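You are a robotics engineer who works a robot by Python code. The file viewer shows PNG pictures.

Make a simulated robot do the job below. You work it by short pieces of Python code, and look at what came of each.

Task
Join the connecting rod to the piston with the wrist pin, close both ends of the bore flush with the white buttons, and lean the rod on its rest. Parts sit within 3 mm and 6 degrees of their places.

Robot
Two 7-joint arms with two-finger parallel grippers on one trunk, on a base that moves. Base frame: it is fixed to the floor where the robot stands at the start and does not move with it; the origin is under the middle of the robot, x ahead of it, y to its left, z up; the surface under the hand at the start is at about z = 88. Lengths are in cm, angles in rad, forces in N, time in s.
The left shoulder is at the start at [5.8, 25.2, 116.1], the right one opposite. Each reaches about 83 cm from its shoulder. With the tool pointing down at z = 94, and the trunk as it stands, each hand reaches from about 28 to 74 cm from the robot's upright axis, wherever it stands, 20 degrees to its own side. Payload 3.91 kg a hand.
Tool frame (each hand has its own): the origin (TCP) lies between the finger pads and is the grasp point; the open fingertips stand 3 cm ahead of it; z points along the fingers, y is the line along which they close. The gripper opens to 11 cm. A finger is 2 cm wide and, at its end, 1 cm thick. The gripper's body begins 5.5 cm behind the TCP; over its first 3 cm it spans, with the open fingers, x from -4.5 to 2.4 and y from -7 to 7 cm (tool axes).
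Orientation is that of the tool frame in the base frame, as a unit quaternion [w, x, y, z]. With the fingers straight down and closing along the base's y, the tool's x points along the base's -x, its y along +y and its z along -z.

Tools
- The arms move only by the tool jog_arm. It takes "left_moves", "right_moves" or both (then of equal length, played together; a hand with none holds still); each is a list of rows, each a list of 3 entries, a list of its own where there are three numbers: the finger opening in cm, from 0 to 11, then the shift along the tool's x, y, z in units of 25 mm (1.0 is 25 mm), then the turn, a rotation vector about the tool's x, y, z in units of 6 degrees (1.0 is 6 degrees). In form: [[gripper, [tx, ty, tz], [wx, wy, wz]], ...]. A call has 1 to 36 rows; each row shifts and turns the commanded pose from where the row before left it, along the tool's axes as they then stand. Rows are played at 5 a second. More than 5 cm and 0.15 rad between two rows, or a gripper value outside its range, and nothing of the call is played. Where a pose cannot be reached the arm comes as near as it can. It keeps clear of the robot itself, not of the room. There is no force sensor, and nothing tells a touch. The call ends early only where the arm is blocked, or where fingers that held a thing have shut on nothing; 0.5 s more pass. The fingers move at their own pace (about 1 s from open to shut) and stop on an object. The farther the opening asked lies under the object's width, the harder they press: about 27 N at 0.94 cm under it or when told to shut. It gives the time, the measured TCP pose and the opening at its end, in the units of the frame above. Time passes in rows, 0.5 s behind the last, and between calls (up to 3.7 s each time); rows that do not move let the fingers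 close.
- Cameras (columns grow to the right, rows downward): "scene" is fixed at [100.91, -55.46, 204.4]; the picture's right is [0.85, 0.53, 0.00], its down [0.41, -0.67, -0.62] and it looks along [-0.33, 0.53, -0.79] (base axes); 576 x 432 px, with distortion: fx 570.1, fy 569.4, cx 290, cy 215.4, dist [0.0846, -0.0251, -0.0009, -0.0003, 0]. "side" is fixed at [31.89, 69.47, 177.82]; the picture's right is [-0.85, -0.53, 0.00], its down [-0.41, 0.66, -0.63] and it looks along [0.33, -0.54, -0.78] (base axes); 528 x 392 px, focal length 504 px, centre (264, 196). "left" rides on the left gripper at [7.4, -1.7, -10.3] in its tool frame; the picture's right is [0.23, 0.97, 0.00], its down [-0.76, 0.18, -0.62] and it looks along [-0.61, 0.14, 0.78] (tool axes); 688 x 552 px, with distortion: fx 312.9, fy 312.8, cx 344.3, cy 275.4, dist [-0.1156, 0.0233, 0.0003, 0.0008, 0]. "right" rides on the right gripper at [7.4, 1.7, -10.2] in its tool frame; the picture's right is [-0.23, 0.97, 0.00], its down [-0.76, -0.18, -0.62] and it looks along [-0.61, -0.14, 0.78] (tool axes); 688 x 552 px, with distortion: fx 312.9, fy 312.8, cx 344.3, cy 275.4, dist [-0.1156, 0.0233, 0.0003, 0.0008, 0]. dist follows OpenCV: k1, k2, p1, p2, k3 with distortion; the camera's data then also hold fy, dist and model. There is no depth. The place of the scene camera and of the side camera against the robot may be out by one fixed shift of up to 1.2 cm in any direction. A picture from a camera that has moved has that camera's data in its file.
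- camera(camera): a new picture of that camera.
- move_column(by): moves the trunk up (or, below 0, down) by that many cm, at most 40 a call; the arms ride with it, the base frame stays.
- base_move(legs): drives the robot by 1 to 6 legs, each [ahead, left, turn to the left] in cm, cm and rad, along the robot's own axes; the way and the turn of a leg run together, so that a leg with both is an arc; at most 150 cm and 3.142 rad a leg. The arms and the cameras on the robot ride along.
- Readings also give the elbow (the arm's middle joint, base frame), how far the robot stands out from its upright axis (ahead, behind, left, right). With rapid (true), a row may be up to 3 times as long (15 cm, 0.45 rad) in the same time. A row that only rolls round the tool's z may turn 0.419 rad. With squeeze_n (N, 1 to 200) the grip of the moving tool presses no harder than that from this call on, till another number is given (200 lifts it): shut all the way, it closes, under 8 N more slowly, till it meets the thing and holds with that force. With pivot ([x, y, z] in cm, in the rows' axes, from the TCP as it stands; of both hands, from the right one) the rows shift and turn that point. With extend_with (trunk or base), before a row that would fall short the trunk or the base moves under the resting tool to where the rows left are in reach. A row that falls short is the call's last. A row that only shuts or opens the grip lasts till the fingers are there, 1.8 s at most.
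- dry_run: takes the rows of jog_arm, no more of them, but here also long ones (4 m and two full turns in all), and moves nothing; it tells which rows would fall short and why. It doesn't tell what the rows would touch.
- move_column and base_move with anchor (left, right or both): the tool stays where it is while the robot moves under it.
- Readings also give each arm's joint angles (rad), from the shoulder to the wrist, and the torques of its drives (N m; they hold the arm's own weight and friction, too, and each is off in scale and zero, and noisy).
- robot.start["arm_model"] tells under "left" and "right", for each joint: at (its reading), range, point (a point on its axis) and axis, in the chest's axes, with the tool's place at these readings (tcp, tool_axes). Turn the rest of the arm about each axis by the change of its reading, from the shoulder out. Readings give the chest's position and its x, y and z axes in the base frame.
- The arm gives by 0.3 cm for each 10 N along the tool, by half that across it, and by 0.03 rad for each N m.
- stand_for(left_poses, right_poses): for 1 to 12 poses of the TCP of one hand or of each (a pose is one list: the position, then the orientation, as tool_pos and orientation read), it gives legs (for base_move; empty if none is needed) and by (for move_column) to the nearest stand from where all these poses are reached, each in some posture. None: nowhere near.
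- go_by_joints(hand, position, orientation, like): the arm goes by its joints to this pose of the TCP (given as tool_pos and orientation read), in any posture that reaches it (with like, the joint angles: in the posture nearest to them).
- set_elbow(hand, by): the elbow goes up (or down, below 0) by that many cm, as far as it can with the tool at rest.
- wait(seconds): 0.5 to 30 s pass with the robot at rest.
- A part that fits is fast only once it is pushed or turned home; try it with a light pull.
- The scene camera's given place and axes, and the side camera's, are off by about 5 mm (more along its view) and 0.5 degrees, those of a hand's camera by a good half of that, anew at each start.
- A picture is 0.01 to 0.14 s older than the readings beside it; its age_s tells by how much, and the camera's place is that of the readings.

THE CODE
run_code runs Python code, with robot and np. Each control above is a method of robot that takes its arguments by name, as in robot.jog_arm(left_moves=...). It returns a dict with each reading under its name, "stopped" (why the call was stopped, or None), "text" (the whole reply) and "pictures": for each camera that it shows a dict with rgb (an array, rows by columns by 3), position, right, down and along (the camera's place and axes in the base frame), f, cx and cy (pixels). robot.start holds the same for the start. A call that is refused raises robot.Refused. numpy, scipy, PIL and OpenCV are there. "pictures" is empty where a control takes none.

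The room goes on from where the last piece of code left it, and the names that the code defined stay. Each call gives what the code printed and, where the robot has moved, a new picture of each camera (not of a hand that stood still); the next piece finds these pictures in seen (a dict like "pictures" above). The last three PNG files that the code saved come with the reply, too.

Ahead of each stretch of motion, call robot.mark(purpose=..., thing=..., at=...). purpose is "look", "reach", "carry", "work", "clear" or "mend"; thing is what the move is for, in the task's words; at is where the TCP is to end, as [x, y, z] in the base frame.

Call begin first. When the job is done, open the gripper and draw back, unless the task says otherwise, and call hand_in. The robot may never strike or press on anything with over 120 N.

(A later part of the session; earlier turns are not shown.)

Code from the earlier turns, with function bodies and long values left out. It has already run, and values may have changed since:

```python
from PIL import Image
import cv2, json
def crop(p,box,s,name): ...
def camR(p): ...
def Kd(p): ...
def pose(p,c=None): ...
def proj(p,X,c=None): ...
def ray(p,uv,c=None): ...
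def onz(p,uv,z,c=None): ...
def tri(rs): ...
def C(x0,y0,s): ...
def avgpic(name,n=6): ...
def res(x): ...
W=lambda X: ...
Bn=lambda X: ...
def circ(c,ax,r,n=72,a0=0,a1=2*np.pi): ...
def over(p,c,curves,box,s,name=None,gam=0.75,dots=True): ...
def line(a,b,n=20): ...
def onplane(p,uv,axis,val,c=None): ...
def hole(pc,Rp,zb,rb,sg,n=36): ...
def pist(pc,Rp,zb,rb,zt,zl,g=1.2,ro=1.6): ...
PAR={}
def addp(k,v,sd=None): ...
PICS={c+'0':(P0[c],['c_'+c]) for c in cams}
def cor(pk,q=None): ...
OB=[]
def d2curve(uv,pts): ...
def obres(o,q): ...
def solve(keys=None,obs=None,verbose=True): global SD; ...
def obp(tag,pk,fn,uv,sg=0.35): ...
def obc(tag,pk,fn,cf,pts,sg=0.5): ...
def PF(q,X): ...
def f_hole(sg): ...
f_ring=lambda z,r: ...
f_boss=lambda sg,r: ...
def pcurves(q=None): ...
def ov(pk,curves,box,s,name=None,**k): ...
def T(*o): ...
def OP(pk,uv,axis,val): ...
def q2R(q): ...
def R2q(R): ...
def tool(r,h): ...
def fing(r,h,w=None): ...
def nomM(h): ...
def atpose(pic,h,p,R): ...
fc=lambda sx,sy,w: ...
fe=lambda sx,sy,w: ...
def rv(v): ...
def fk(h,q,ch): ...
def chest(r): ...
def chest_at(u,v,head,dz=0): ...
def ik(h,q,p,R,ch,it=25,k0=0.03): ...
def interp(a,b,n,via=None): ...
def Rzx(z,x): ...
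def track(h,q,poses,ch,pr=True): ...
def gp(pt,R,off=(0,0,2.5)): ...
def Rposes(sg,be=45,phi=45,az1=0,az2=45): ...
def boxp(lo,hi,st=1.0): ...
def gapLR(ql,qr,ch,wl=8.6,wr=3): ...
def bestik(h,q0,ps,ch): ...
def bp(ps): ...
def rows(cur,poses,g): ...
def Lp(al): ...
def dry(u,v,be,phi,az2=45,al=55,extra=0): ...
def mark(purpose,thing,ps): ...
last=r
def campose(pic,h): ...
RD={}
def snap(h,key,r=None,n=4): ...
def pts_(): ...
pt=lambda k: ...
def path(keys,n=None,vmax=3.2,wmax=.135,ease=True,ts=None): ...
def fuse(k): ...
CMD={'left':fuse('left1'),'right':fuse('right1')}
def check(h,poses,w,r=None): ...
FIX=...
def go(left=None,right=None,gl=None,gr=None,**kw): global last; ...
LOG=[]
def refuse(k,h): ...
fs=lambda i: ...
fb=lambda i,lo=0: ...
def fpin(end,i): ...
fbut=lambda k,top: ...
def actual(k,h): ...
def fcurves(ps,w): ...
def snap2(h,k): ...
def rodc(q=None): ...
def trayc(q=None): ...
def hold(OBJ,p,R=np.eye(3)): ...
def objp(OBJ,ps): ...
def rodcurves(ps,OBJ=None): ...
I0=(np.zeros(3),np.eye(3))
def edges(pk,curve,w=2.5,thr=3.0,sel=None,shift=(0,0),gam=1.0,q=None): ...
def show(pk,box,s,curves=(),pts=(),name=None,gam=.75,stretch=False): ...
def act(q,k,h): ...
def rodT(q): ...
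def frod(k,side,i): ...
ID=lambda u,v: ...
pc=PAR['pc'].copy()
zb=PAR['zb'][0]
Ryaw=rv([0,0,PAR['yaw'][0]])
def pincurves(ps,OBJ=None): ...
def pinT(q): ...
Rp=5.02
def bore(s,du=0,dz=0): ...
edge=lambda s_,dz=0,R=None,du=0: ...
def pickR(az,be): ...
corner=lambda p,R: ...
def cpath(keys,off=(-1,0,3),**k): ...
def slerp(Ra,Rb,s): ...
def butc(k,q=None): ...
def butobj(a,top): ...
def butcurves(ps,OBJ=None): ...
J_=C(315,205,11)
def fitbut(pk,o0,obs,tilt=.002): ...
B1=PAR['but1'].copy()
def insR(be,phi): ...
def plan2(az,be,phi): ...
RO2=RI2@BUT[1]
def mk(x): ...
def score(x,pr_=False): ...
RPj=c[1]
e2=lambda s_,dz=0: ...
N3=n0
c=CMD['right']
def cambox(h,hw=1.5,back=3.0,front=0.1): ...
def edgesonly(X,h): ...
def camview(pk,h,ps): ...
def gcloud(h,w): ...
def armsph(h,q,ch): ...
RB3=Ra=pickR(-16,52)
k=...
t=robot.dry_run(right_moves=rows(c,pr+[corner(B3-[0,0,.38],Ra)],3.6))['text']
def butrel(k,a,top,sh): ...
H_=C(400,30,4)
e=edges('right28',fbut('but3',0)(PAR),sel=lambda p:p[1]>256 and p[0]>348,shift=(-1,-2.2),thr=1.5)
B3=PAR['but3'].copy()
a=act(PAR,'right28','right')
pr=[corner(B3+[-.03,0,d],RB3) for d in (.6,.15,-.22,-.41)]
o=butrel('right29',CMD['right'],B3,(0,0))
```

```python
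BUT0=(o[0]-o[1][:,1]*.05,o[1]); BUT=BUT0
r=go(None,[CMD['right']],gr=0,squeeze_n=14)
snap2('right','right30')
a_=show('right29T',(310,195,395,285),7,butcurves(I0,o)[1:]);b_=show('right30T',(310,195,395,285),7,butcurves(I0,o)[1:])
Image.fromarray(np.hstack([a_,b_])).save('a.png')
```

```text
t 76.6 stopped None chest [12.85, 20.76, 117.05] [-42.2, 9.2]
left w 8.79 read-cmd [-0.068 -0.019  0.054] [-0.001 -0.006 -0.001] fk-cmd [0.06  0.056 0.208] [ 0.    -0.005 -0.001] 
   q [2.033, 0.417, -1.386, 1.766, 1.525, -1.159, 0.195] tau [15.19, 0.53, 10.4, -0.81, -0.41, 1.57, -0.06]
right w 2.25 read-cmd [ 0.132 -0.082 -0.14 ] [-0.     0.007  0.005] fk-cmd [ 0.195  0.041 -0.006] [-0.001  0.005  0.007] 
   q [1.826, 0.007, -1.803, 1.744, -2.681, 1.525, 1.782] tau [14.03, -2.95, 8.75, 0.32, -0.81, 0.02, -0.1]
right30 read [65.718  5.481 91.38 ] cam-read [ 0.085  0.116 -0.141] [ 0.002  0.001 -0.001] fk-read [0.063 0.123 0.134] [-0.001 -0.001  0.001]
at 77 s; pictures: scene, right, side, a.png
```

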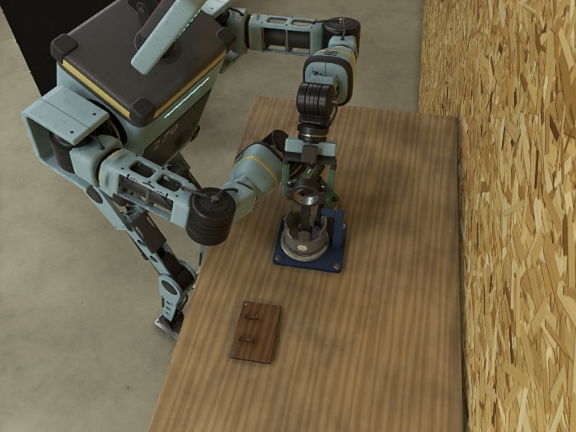

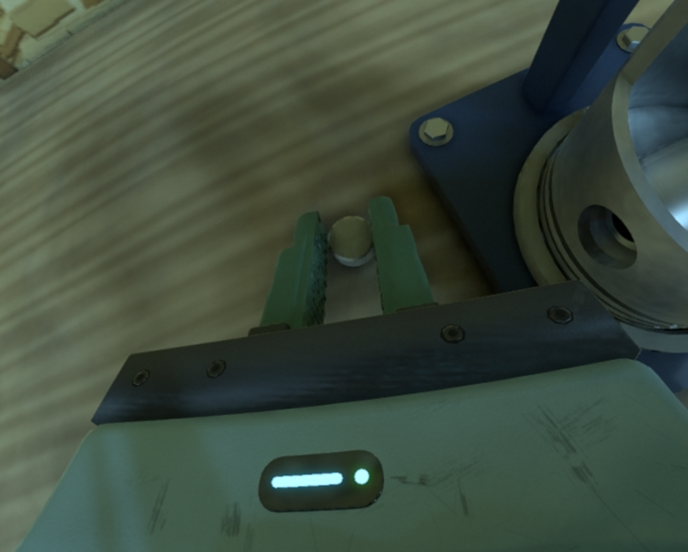

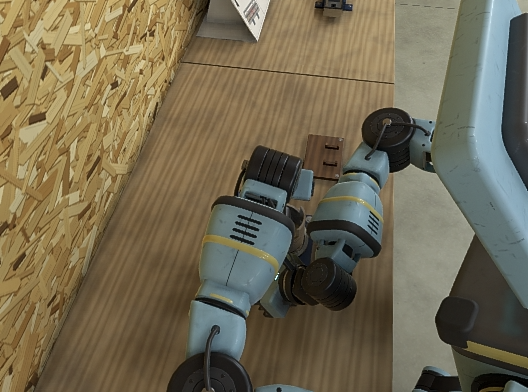

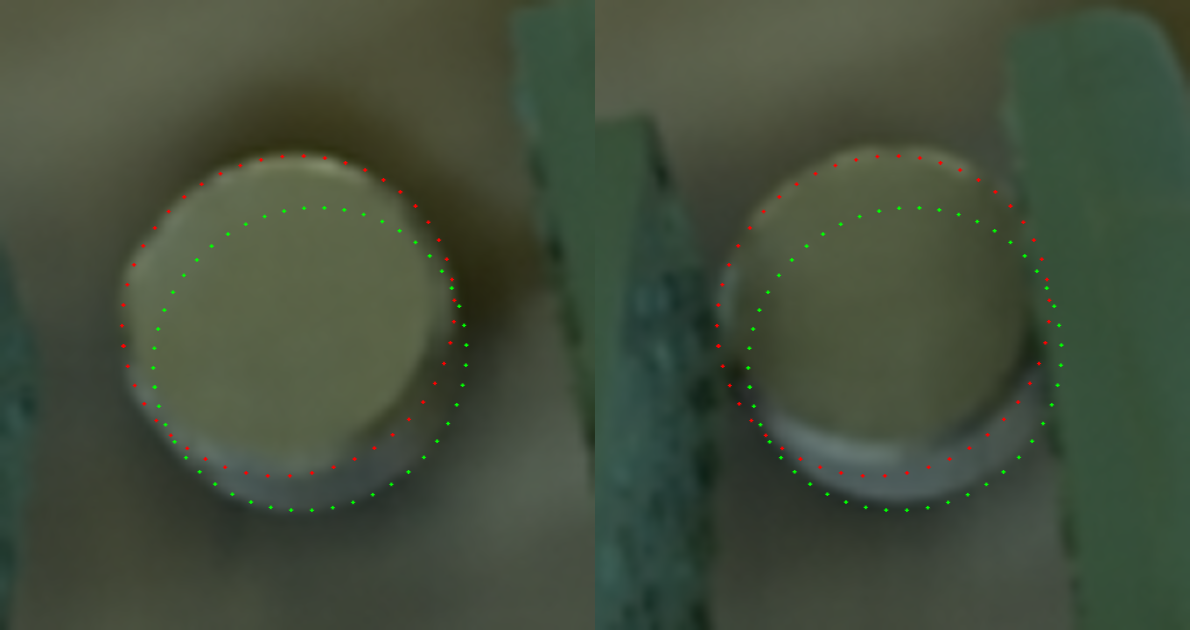

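```python
c=CMD['right']; Ra=c[1]; Bw=hold(BUT,bore(Rp+1.65),RO2); Rb=Bw[1]
k=[c,(c[0]+[-.1,0,1.1],Ra),corner([65.6,4.6,91.0],slerp(Rb,Ra,.86)),corner([62.8,2.8,92.3],slerp(Rb,Ra,.36)),hold(BUT,bore(Rp+2.9),RO2),Bw]
pr=cpath(k,ts=[0,1.8,4.6,10.4,15.6,17.8],wmax=.134); print(len(pr)); check('right',pr,2.3)
q=last['right_joint angles']; gs=[]; ch=chest(last)
for ps in pr:
    q,e=ik('right',q,*ps,ch); X=np.vstack(butcurves(ps)); gs.append([*gapLR(last['left_joint angles'],q,ch),FIX.query(X)[0].min(),X[:,2].min()])
gs=np.array(gs); print(np.round(gs,1).T)
t=robot.dry_run(right_moves=rows(c,pr+[hold(BUT,bore(Rp-.1),RO2)],0))['text']; print(t)
if 'every row' in t and gs[:,:2].min()>1.3 and gs[:,2].min()>.3:
    mark('mend','white button',hold(BUT,bore(Rp+.3),RO2))
    r=go(None,pr,gr=0)
    snap2('right','right31')
    show('right31',(150,50,550,340),3,[f_hole(1)(PAR),f_ring('zl','Rp')(PAR),pts_()],name='a.png',stretch=True)
    show('right31',(315,205,405,300),11,name='b.png',stretch=True);
```

```text
23
right umax 69.0 zmin 89.1 jmarg 0.11 fixture 1.4 [ 2.23 -0.24 -2.13  1.76 -2.11  1.71  0.42]
[[ 4.6  4.3  3.8  3.2  2.4  1.9  2.   2.4  3.1  3.9  4.9  4.9  5.3  5.8  6.1  6.2  6.3  6.4  6.6  6.6  6.5  6.4  6.4]
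 [ 2.9  2.6  2.3  2.   1.9  1.9  1.8  1.9  1.9  2.1  2.3  2.5  2.8  3.   3.2  3.4  3.5  3.6  3.6  3.5  3.4  3.3  3.2]
 [ 7.6  7.6  7.5  7.3  6.9  6.5  6.2  5.8  5.5  5.1  4.8  4.5  4.2  3.9  3.6  3.3  2.9  2.5  2.   1.6  1.1  0.7  0.6]
 [88.3 88.8 89.2 89.5 89.8 89.9 90.1 90.2 90.3 90.4 90.5 90.7 90.8 91.  91.2 91.4 91.6 91.7 91.8 91.8 91.8 91.8 91.8]]
every row is in reach
t 81.7 stopped None chest [12.89, 20.62, 116.8] [-42.2, 9.2]
left w 8.79 read-cmd [-0.068 -0.019  0.054] [-0.002 -0.006  0.001] fk-cmd [ 0.017 -0.086 -0.002] [ 0.    -0.002 -0.   ] 
   q [2.035, 0.417, -1.386, 1.766, 1.527, -1.159, 0.197] tau [15.1, 0.42, 10.36, -0.66, -0.4, 1.55, -0.07]
right w 2.25 read-cmd [ 0.143  0.1   -0.007] [-0.011  0.006  0.002] fk-cmd [ 0.201 -0.101 -0.091] [-0.01   0.006  0.002] 
   q [2.203, -0.222, -2.1, 1.752, -2.147, 1.751, 0.377] tau [13.03, 0.85, 7.01, -2.36, -0.73, 0.54, -0.04]
right31 read [60.8    1.449 94.21 ] cam-read [ 0.011 -0.001 -0.033] [ 0.002  0.001 -0.001] fk-read [ 0.058 -0.202 -0.084] [ 0.001 -0.001  0.   ]
at 82 s; pictures: scene, right, side, a.png, b.png
```

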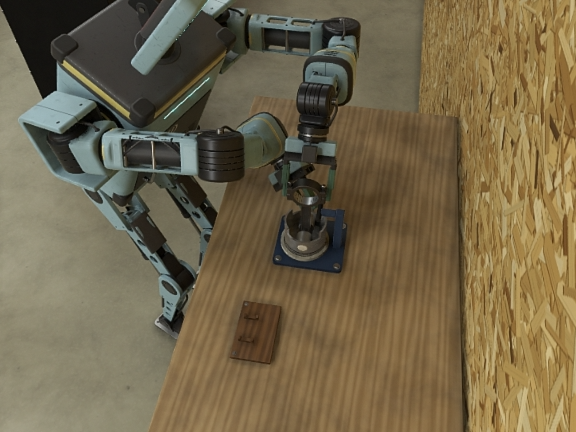

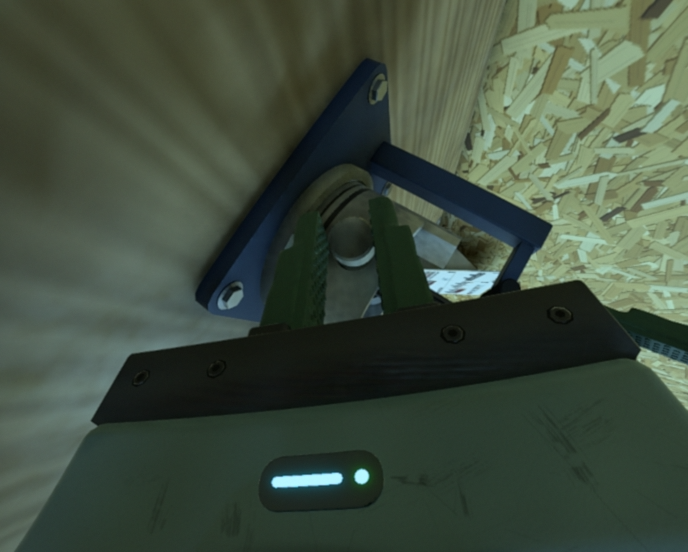

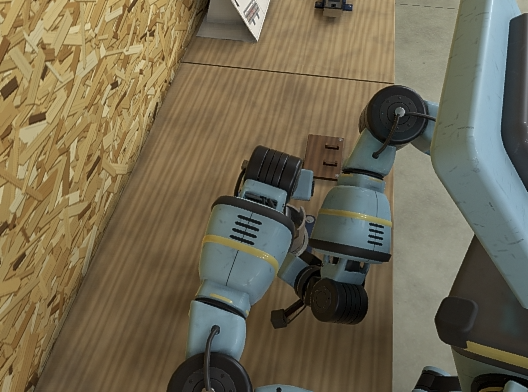

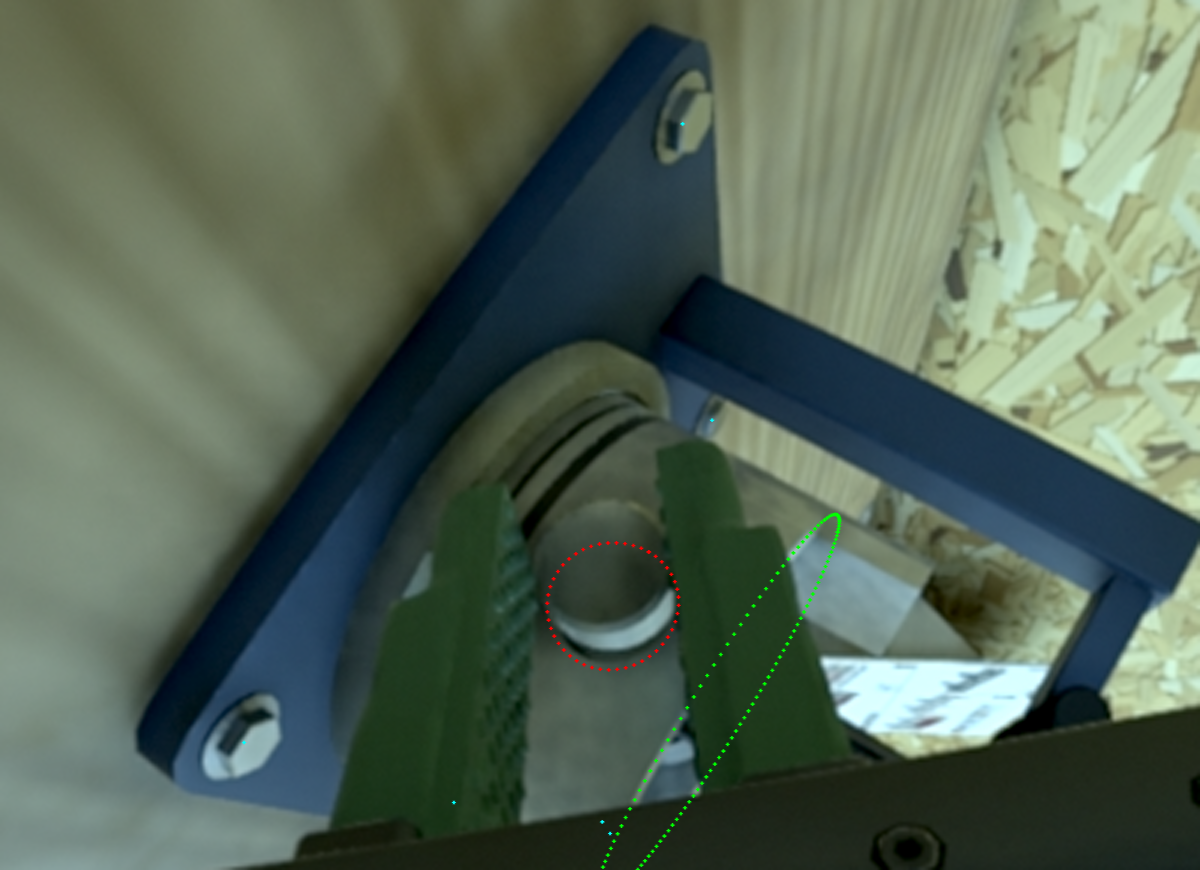

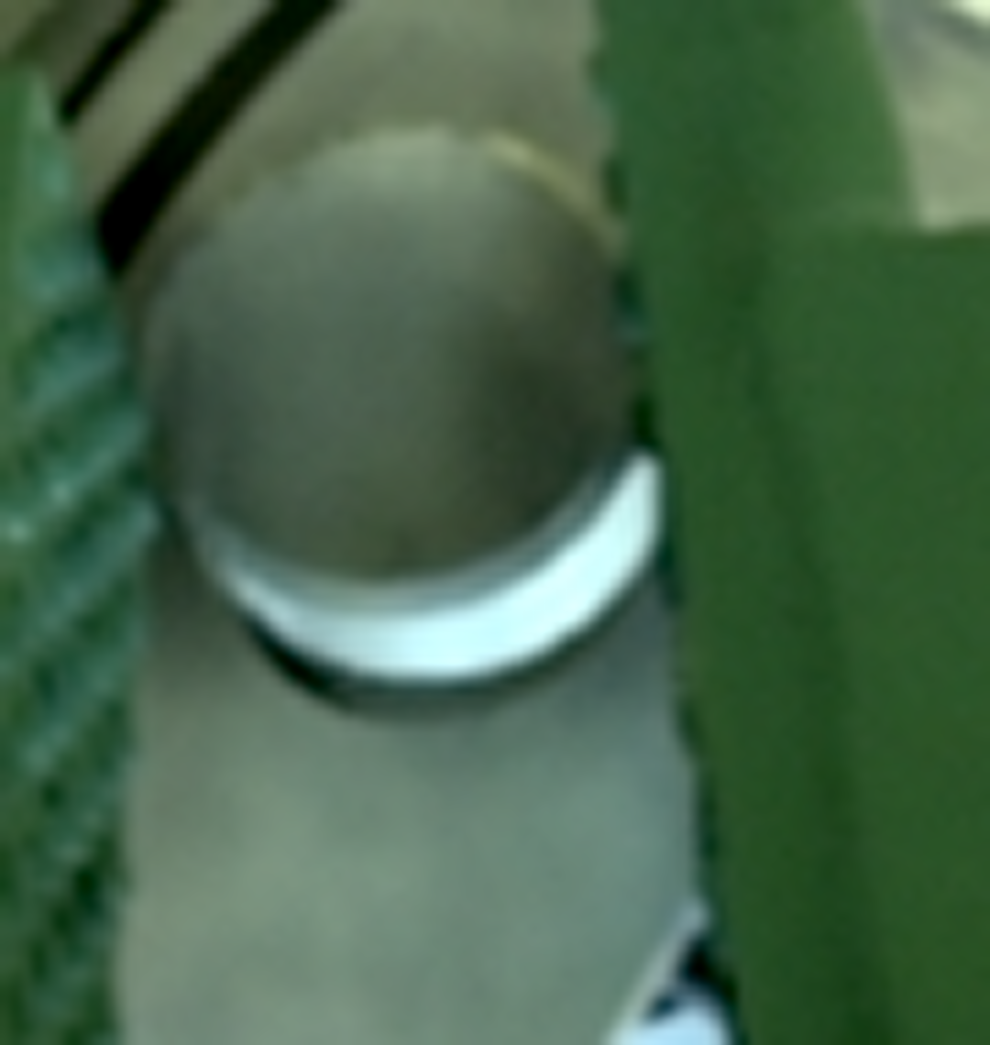

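```python
n0=len(OB); H_=C(150,50,3)
obp('b_fp','right31',pt('b_fp'),H_(683,118),1.0);obp('b_np','right31',pt('b_np'),H_(242,737),1.0)
obc('hole+','right31',f_hole(1),J_,[(250,640),(295,685),(350,714),(420,723),(500,708),(580,662),(640,602)],.35)
solve(['n_right31'],OB[n0:]); print([obres(o,PAR).round(1) for o in OB[n0:]])
PAR['br'][0]=1.175
BUT=fitbut('right31T',BUT0,[(1,[J_(*p) for p in [(148,310),(190,238),(260,170),(350,130),(420,122),(510,138),(580,187),(172,510)]]),(2,[J_(*p) for p in [(260,622),(330,664),(410,682),(500,668),(580,627),(645,562)]])])
a=act(PAR,'right31','right'); o=objp(BUT,a); print(a[0]-CMD['right'][0],'front',Ryaw.T@(o[0]+o[1]@[0,1.25,0]-[*pc,zb]),'axis',Ryaw.T@o[1][:,1],'corner',BUT[1].T@(np.array([-1,0,3])-BUT[0]))
CMD['right']=a
r=go(None,[hold(BUT,bore(Rp+d),RO2) for d in (1.6,1.45)])
snap2('right','right32')
show('right32',(150,50,550,340),3,[f_hole(1)(PAR),f_ring('zl','Rp')(PAR),pts_()],name='a.png',stretch=True)
show('right32',(315,205,405,300),11,name='b.png',stretch=True);
```

```text
rms 0.4887219512944066
n_right31 [-0.02   0.116  0.014  0.001  0.    -0.   ] +- [0.033 0.034 0.061 0.002 0.002 0.002]
[array([ 0.1, -0.4]), array([ 0.9, -0.7]), array([ 0.3, -0. , -0.2,  0. ,  0.1,  0.2, -0.2])]
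rms 0.501102892894714
buth [-0.021 -0.022 -0.023  0.    -0.     0.   ] +- [0.014 0.033 0.016 0.002 0.001 0.002]
[array([-0.4, -0. , -0.2, -0.3, -0.3, -0.6, -0.1, -0.1]), array([-0.2, -0.2, -0.3, -0.1, -0.3, -0.7])]
[ 0.052 -0.005 -0.002] front [0.079 5.426 0.025] axis [ 0.001 -1.     0.01 ] corner [-0.013  0.386  0.003]
t 82.2 stopped None chest [12.89, 20.61, 116.8] [-42.2, 9.2]
left w 8.79 read-cmd [-0.068 -0.019  0.054] [-0.001 -0.006 -0.001] fk-cmd [ 0.048 -0.101  0.002] [-0.    -0.004  0.   ] 
   q [2.035, 0.417, -1.386, 1.766, 1.525, -1.159, 0.197] tau [15.35, 0.56, 10.37, -0.63, -0.39, 1.53, -0.09]
right w 2.25 read-cmd [ 0.103  0.071 -0.067] [ 0.008 -0.005  0.002] fk-cmd [ 0.058 -0.062 -0.221] [ 0.007 -0.004  0.001] 
   q [2.201, -0.211, -2.1, 1.768, -2.157, 1.747, 0.398] tau [13.77, 1.62, 7.3, -2.1, -0.66, 0.44, -0.06]
right32 read [60.731  1.197 94.15 ] cam-read [-0.007  0.083  0.064] [-0.001 -0.001 -0.002] fk-read [-0.044 -0.133 -0.154] [-0.001  0.001 -0.001]
at 82 s; pictures: scene, side, a.png, b.png
```

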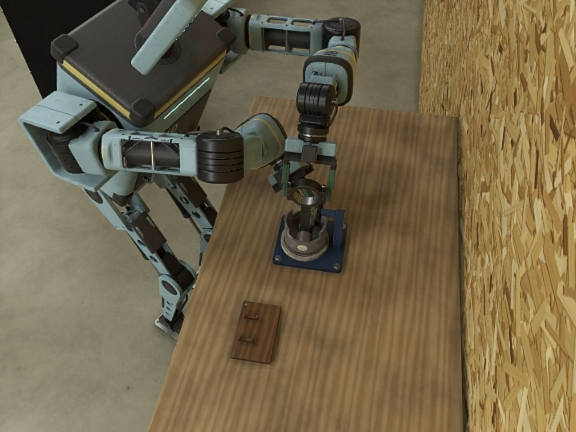

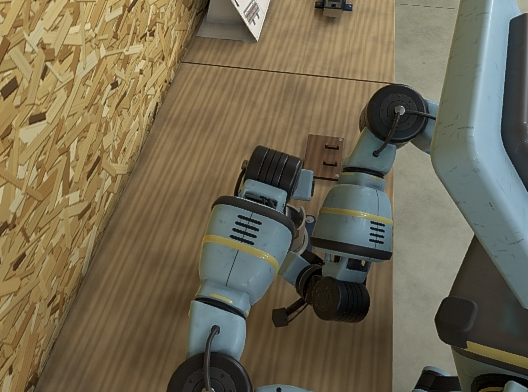

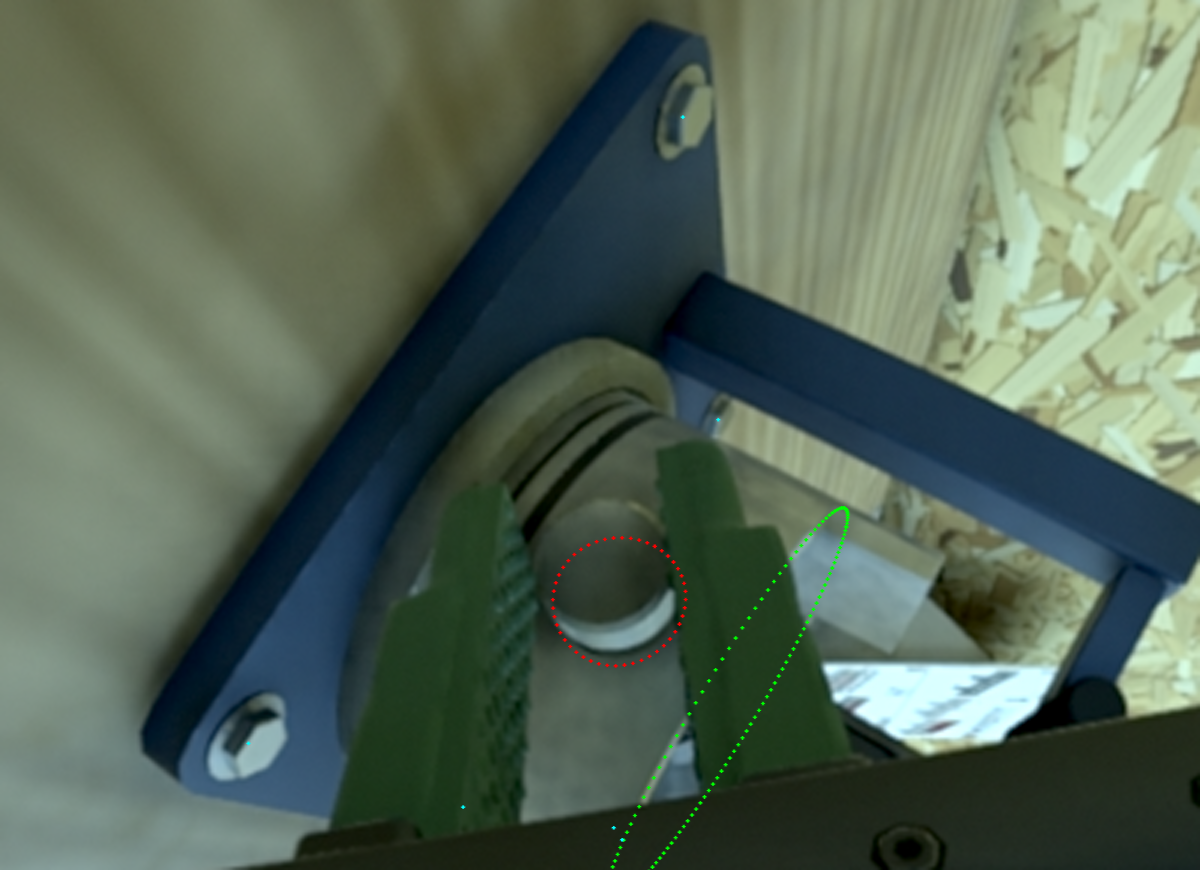

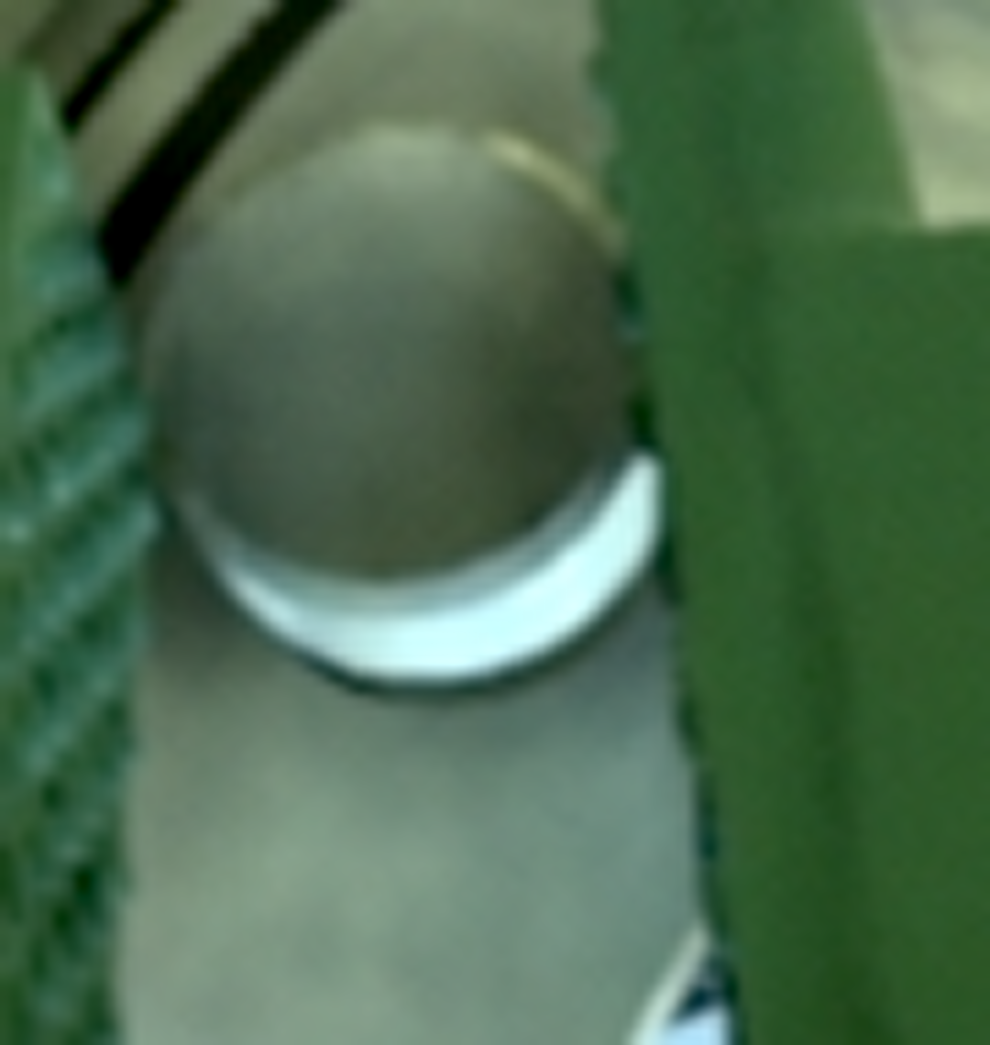

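```python
r=go(None,[hold(BUT,bore(s_),RO2) for s_ in (6.33,6.18,6.0,5.75,5.5,5.29)])
snap2('right','right33')
show('right33',(150,30,550,340),3,[f_hole(1)(PAR),f_ring('zl','Rp')(PAR),pts_()],name='a.png',stretch=True)
show('right33',(315,205,405,300),11,name='b.png',stretch=True);
```

```text
t 83.8 stopped None chest [12.89, 20.64, 116.8] [-42.2, 9.2]
left w 8.79 read-cmd [-0.06  -0.001  0.054] [-0.001 -0.003 -0.   ] fk-cmd [-0.015 -0.066  0.004] [-0.    -0.005 -0.002] 
   q [2.035, 0.417, -1.386, 1.768, 1.525, -1.159, 0.197] tau [14.83, 0.97, 10.32, -0.63, -0.43, 1.5, -0.06]
right w 2.25 read-cmd [-0.017  0.066 -0.087] [ 0.007 -0.005  0.003] fk-cmd [ 0.057 -0.037 -0.163] [ 0.007 -0.005  0.004] 
   q [2.21, -0.18, -2.11, 1.796, -2.169, 1.735, 0.4] tau [13.7, 1.3, 6.19, -2.09, -0.34, 0.68, -0.05]
right33 read [60.619  0.013 94.13 ] cam-read [-0.047  0.173  0.066] [ 0.001 -0.002 -0.002] fk-read [ 0.075 -0.103 -0.075] [0.001 0.    0.001]
at 84 s; pictures: scene, right, side, a.png, b.png
```

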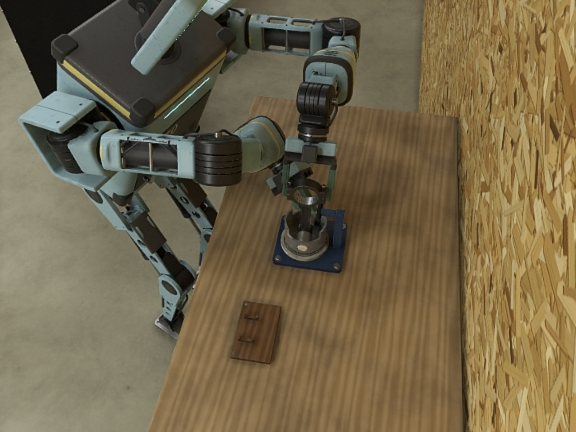

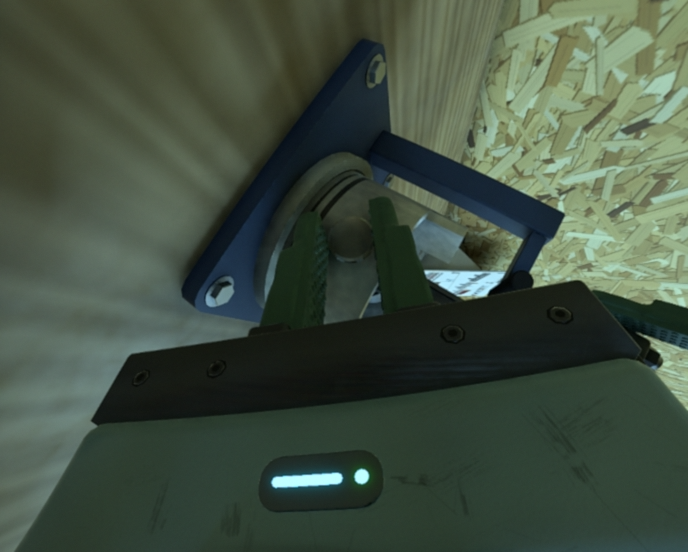

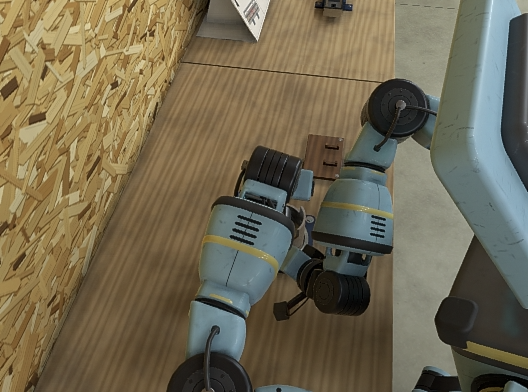

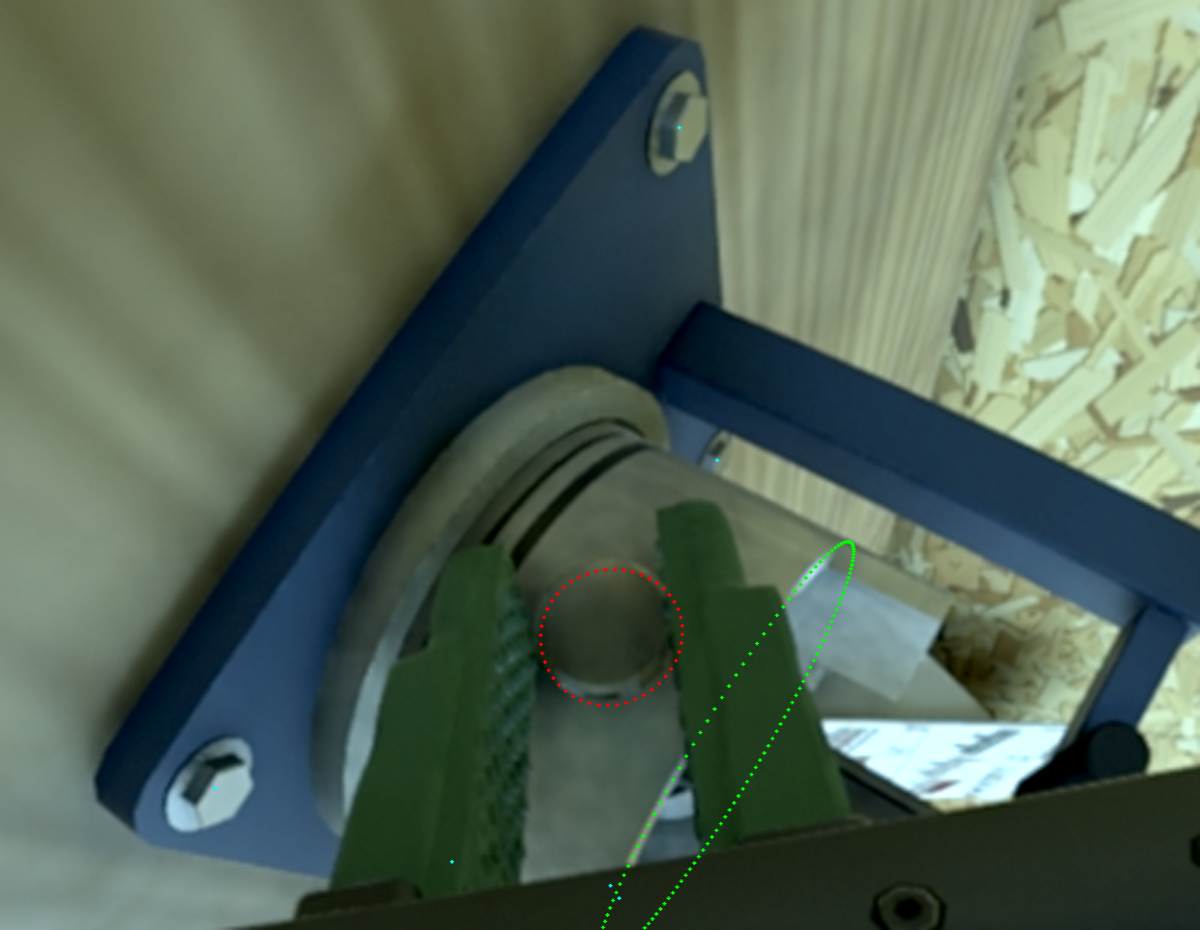

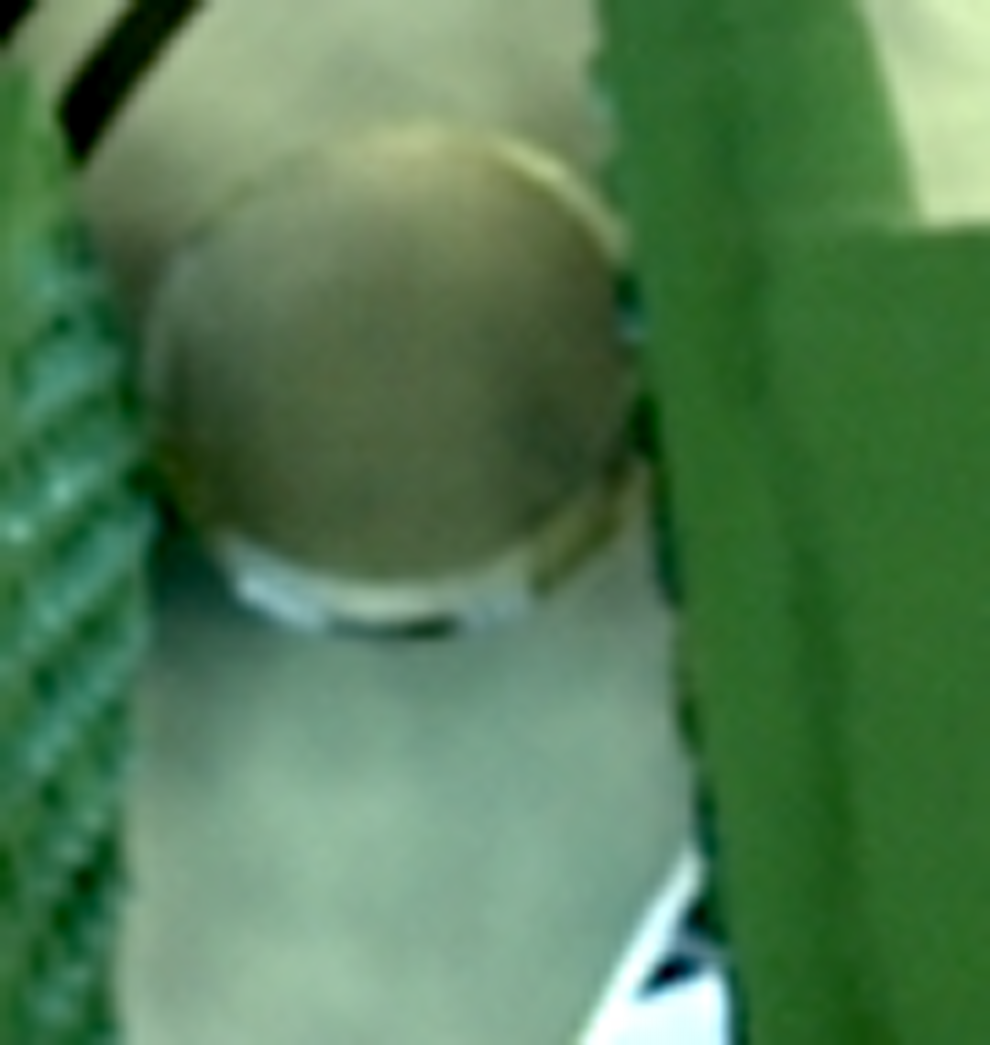

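```python
c=CMD['right']; RPj=c[1]
mark('work','white button',e2(4.86))
r=go(None,[c,c,e2(5.35),e2(5.85)],gr=3.4)
snap2('right','right34')
show('right34',(305,205,405,300),11,name='b.png',stretch=True);
```

```text
t 85.2 stopped None chest [12.89, 20.63, 116.8] [-42.2, 9.2]
left w 8.79 read-cmd [-0.064 -0.01   0.054] [ 0.    -0.005 -0.001] fk-cmd [-0.022 -0.08  -0.002] [-0.    -0.005 -0.002] 
   q [2.035, 0.417, -1.386, 1.768, 1.525, -1.159, 0.197] tau [15.08, 0.77, 10.24, -0.53, -0.45, 1.64, -0.04]
right w 3.41 read-cmd [ 0.137  0.056 -0.185] [ 0.007 -0.005  0.003] fk-cmd [ 0.11  -0.167 -0.189] [ 0.005 -0.004  0.003] 
   q [2.203, -0.202, -2.103, 1.775, -2.162, 1.744, 0.396] tau [13.08, 1.31, 7.37, -2.71, -0.57, 0.54, -0.07]
right34 read [60.759  0.948 94.02 ] cam-read [-0.004  0.094  0.155] [ 0.003 -0.003 -0.001] fk-read [-0.026 -0.223 -0.004] [-0.002  0.001 -0.   ]
at 88 s; pictures: scene, right, side, b.png
```

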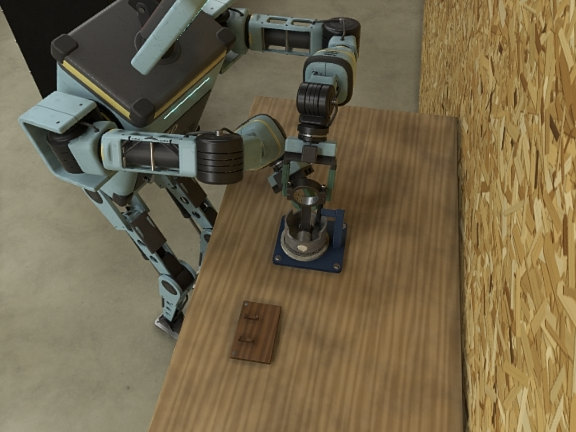

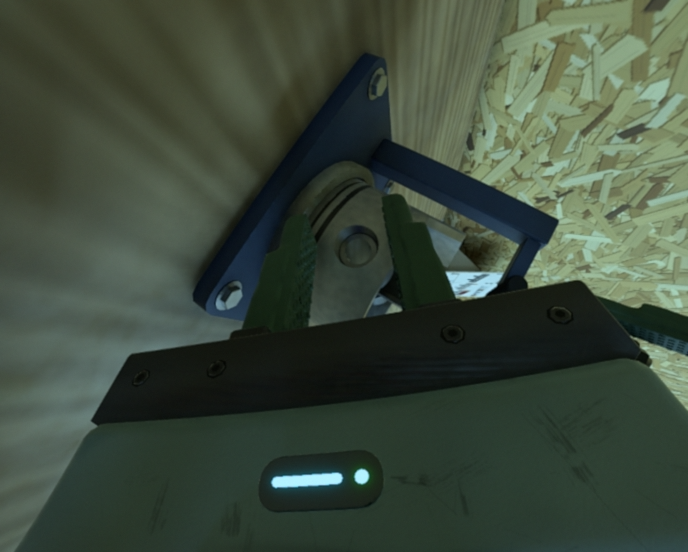

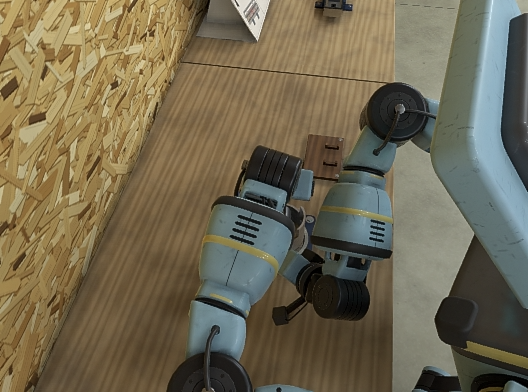

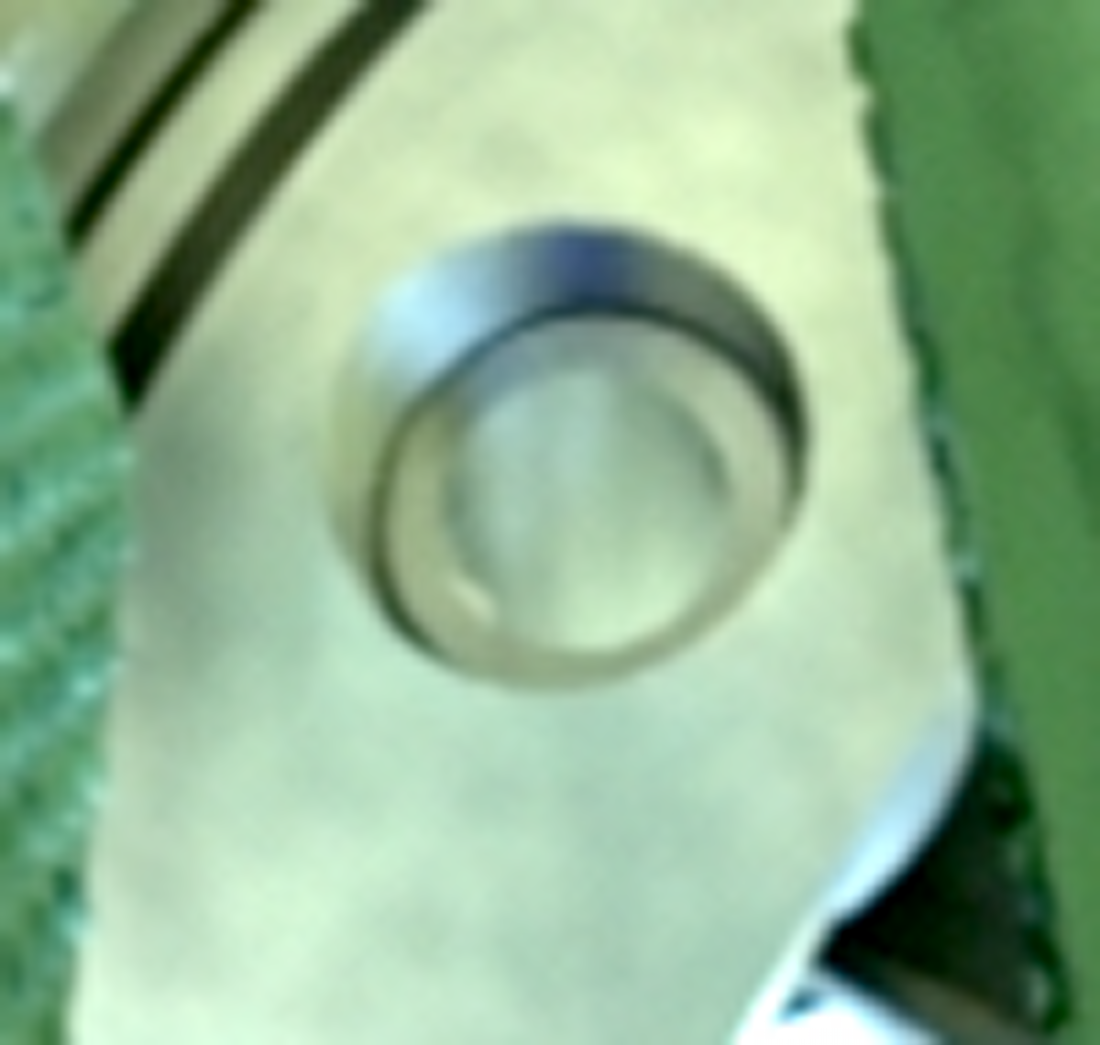

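```python
snap('scene','scene34');snap('side','side34');snap2('left','left34')
d=np.abs(PICS['scene34'][0]['rgb']-PICS['scene24'][0]['rgb']).max(2); d2=np.abs(PICS['side34'][0]['rgb']-PICS['side24'][0]['rgb']).max(2)
show('scene34',(140,60,480,432),3,name='a.png')
show('side34',(100,130,450,392),3,name='b.png',gam=.55)
Image.fromarray(np.clip(np.hstack([d[:392],d2])*4,0,255).astype(np.uint8)).save('c.png')
def force(r0,r1):
    tp,tR,pts,ax=fk('right',r1['right_joint angles'],chest(r1)); tip=tp+tR@[-1,0,3]
    J=np.cross(ax,tip-pts)/100; dt=np.array(r1['right_joint torques'])-r0['right_joint torques']; w=1/np.array([.5,.5,.4,.4,.08,.08,.05])
    return -np.linalg.lstsq(J*w[:,None],dt*w,rcond=None)[0],np.sqrt(np.diag(np.linalg.inv((J*w[:,None]).T@(J*w[:,None]))))
L={l[0]['clock']:l[0] for l in LOG}
for a_,b_ in [(24.2,25.7),(24.2,27.7),(47.1,48.8),(47.1,51.6),(65.5,67.0),(65.5,69.7),(82.2,83.8),(82.2,85.2)]: print(a_,b_,*force(L[a_],L[b_]))
```

```text
left34 read [ 61.984  -5.899 108.21 ] cam-read [-0.026 -0.18   0.092] [-0.003  0.002  0.001] fk-read [ 0.041 -0.07  -0.056] [-0.001  0.001 -0.   ]
24.2 25.7 [ 0.41  -0.276 -0.035] [0.352 0.62  0.588]
24.2 27.7 [ 0.355 -0.747  1.735] [0.353 0.633 0.599]
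47.1 48.8 [-0.341 -0.909  0.376] [0.355 0.621 0.587]
47.1 51.6 [-1.152 -1.283  0.965] [0.355 0.622 0.588]
65.5 67.0 [1.327 0.089 0.191] [0.673 0.638 0.613]
65.5 69.7 [-1.604  1.433  1.447] [0.673 0.638 0.615]
82.2 83.8 [1.138 1.462 0.295] [0.683 0.638 0.625]
82.2 85.2 [ 0.392  0.308 -0.042] [0.677 0.635 0.621]
at 89 s; pictures: a.png, b.png, c.png
```

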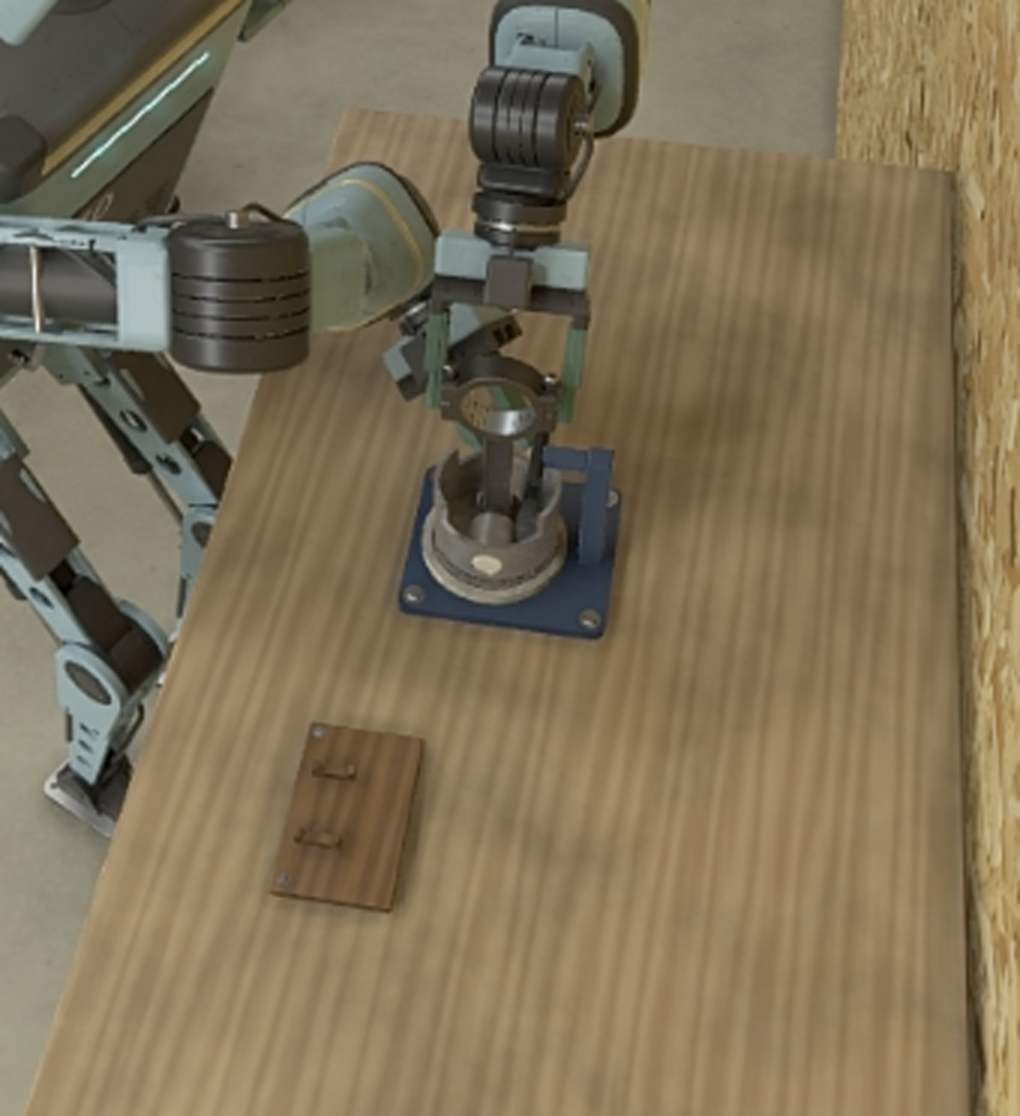

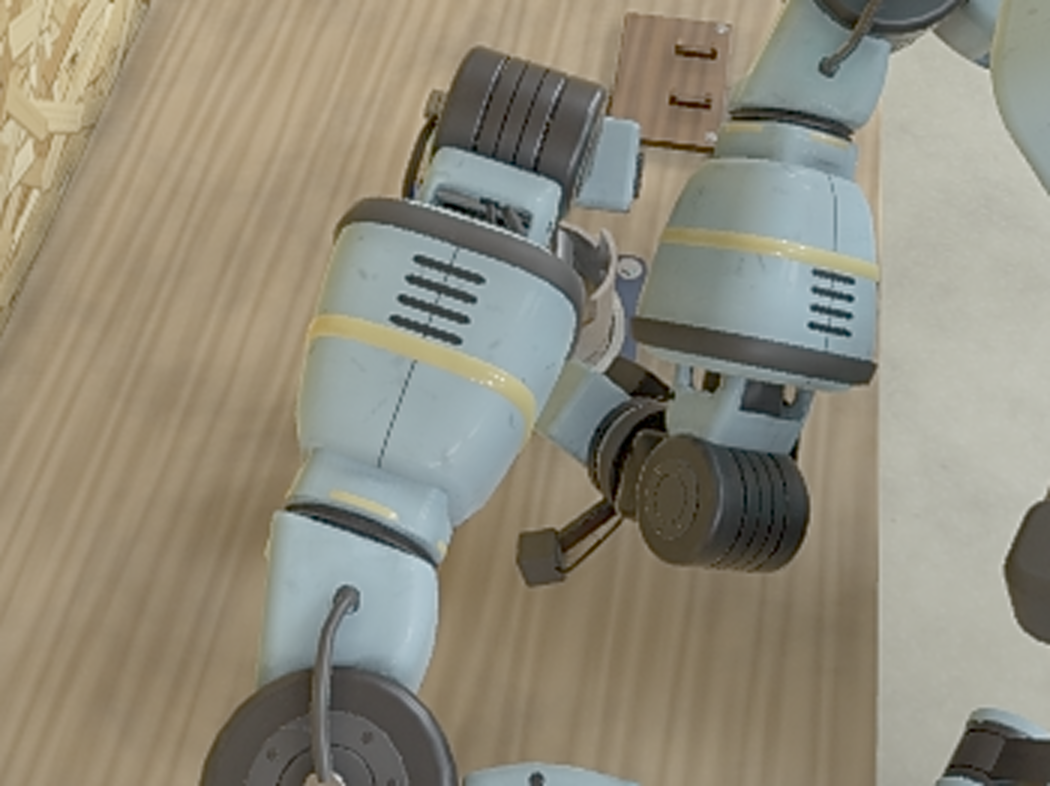

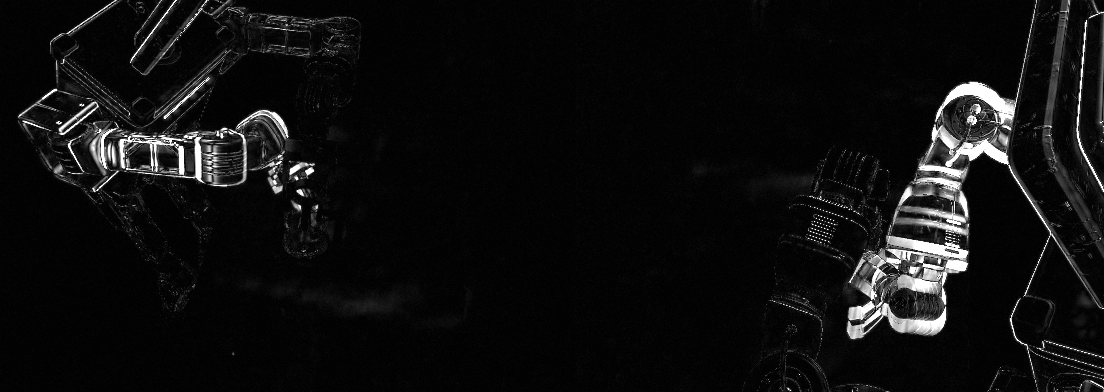

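```python
print(last['pictures'].keys(), [ (l[0]['clock'],list(l[0]['pictures'])) for l in LOG[-3:]])
snap2('right','right35'); print(robot.camera(camera='scene').get('clock'))
show('right34',(0,0,688,430),2,name='a.png',gam=.6)
def ortho(pk,z=88.6,u=(34,102),v=(-30,48),s=8):
    uu,vv=np.meshgrid(np.arange(u[1],u[0],-1/s),np.arange(v[1],v[0],-1/s),indexing='ij'); X=np.stack([uu.ravel(),vv.ravel(),np.full(uu.size,z)],1)
    uv=proj(PICS[pk][0],W(X),cor(pk)).astype(np.float32)-.5; R,t=pose(PICS[pk][0],cor(pk)); Y=(W(X)-t)@R.T; uv[(Y[:,2]<=0)|(np.hypot(Y[:,0],Y[:,1])>1.8*Y[:,2])]=-10
    a=cv2.remap(np.clip(PICS[pk][0]['rgb'],0,255).astype(np.uint8),uv[:,0].reshape(uu.shape),uv[:,1].reshape(uu.shape),cv2.INTER_CUBIC)
    for g in range(40,101,10): cv2.putText(a,str(g),(0,int((u[1]-g)*s)),0,.4,(255,255,0))
    for g in range(-20,41,10): cv2.putText(a,str(g),(int((v[1]-g)*s),10),0,.4,(255,255,0))
    return a
Image.fromarray(np.vstack([np.hstack([ortho('scene34'),ortho('side34')]),np.hstack([ortho('right35'),ortho('left34')])])).save('b.png')
Image.fromarray(np.clip(np.abs(PICS['right35'][0]['rgb']/PICS['right35'][0]['rgb'].mean()-PICS['right34'][0]['rgb']/PICS['right34'][0]['rgb'].mean()).max(2)*600,0,255).astype(np.uint8)).save('c.png')
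```

```text
dict_keys([]) [(82.2, []), (83.8, []), (85.2, [])]
right35 read [60.759  0.948 94.02 ] cam-read [-0.012  0.097  0.155] [ 0.003 -0.003 -0.001] fk-read [-0.026 -0.223 -0.004] [-0.002  0.001 -0.   ]
None
at 89 s; pictures: a.png, b.png, c.png
```

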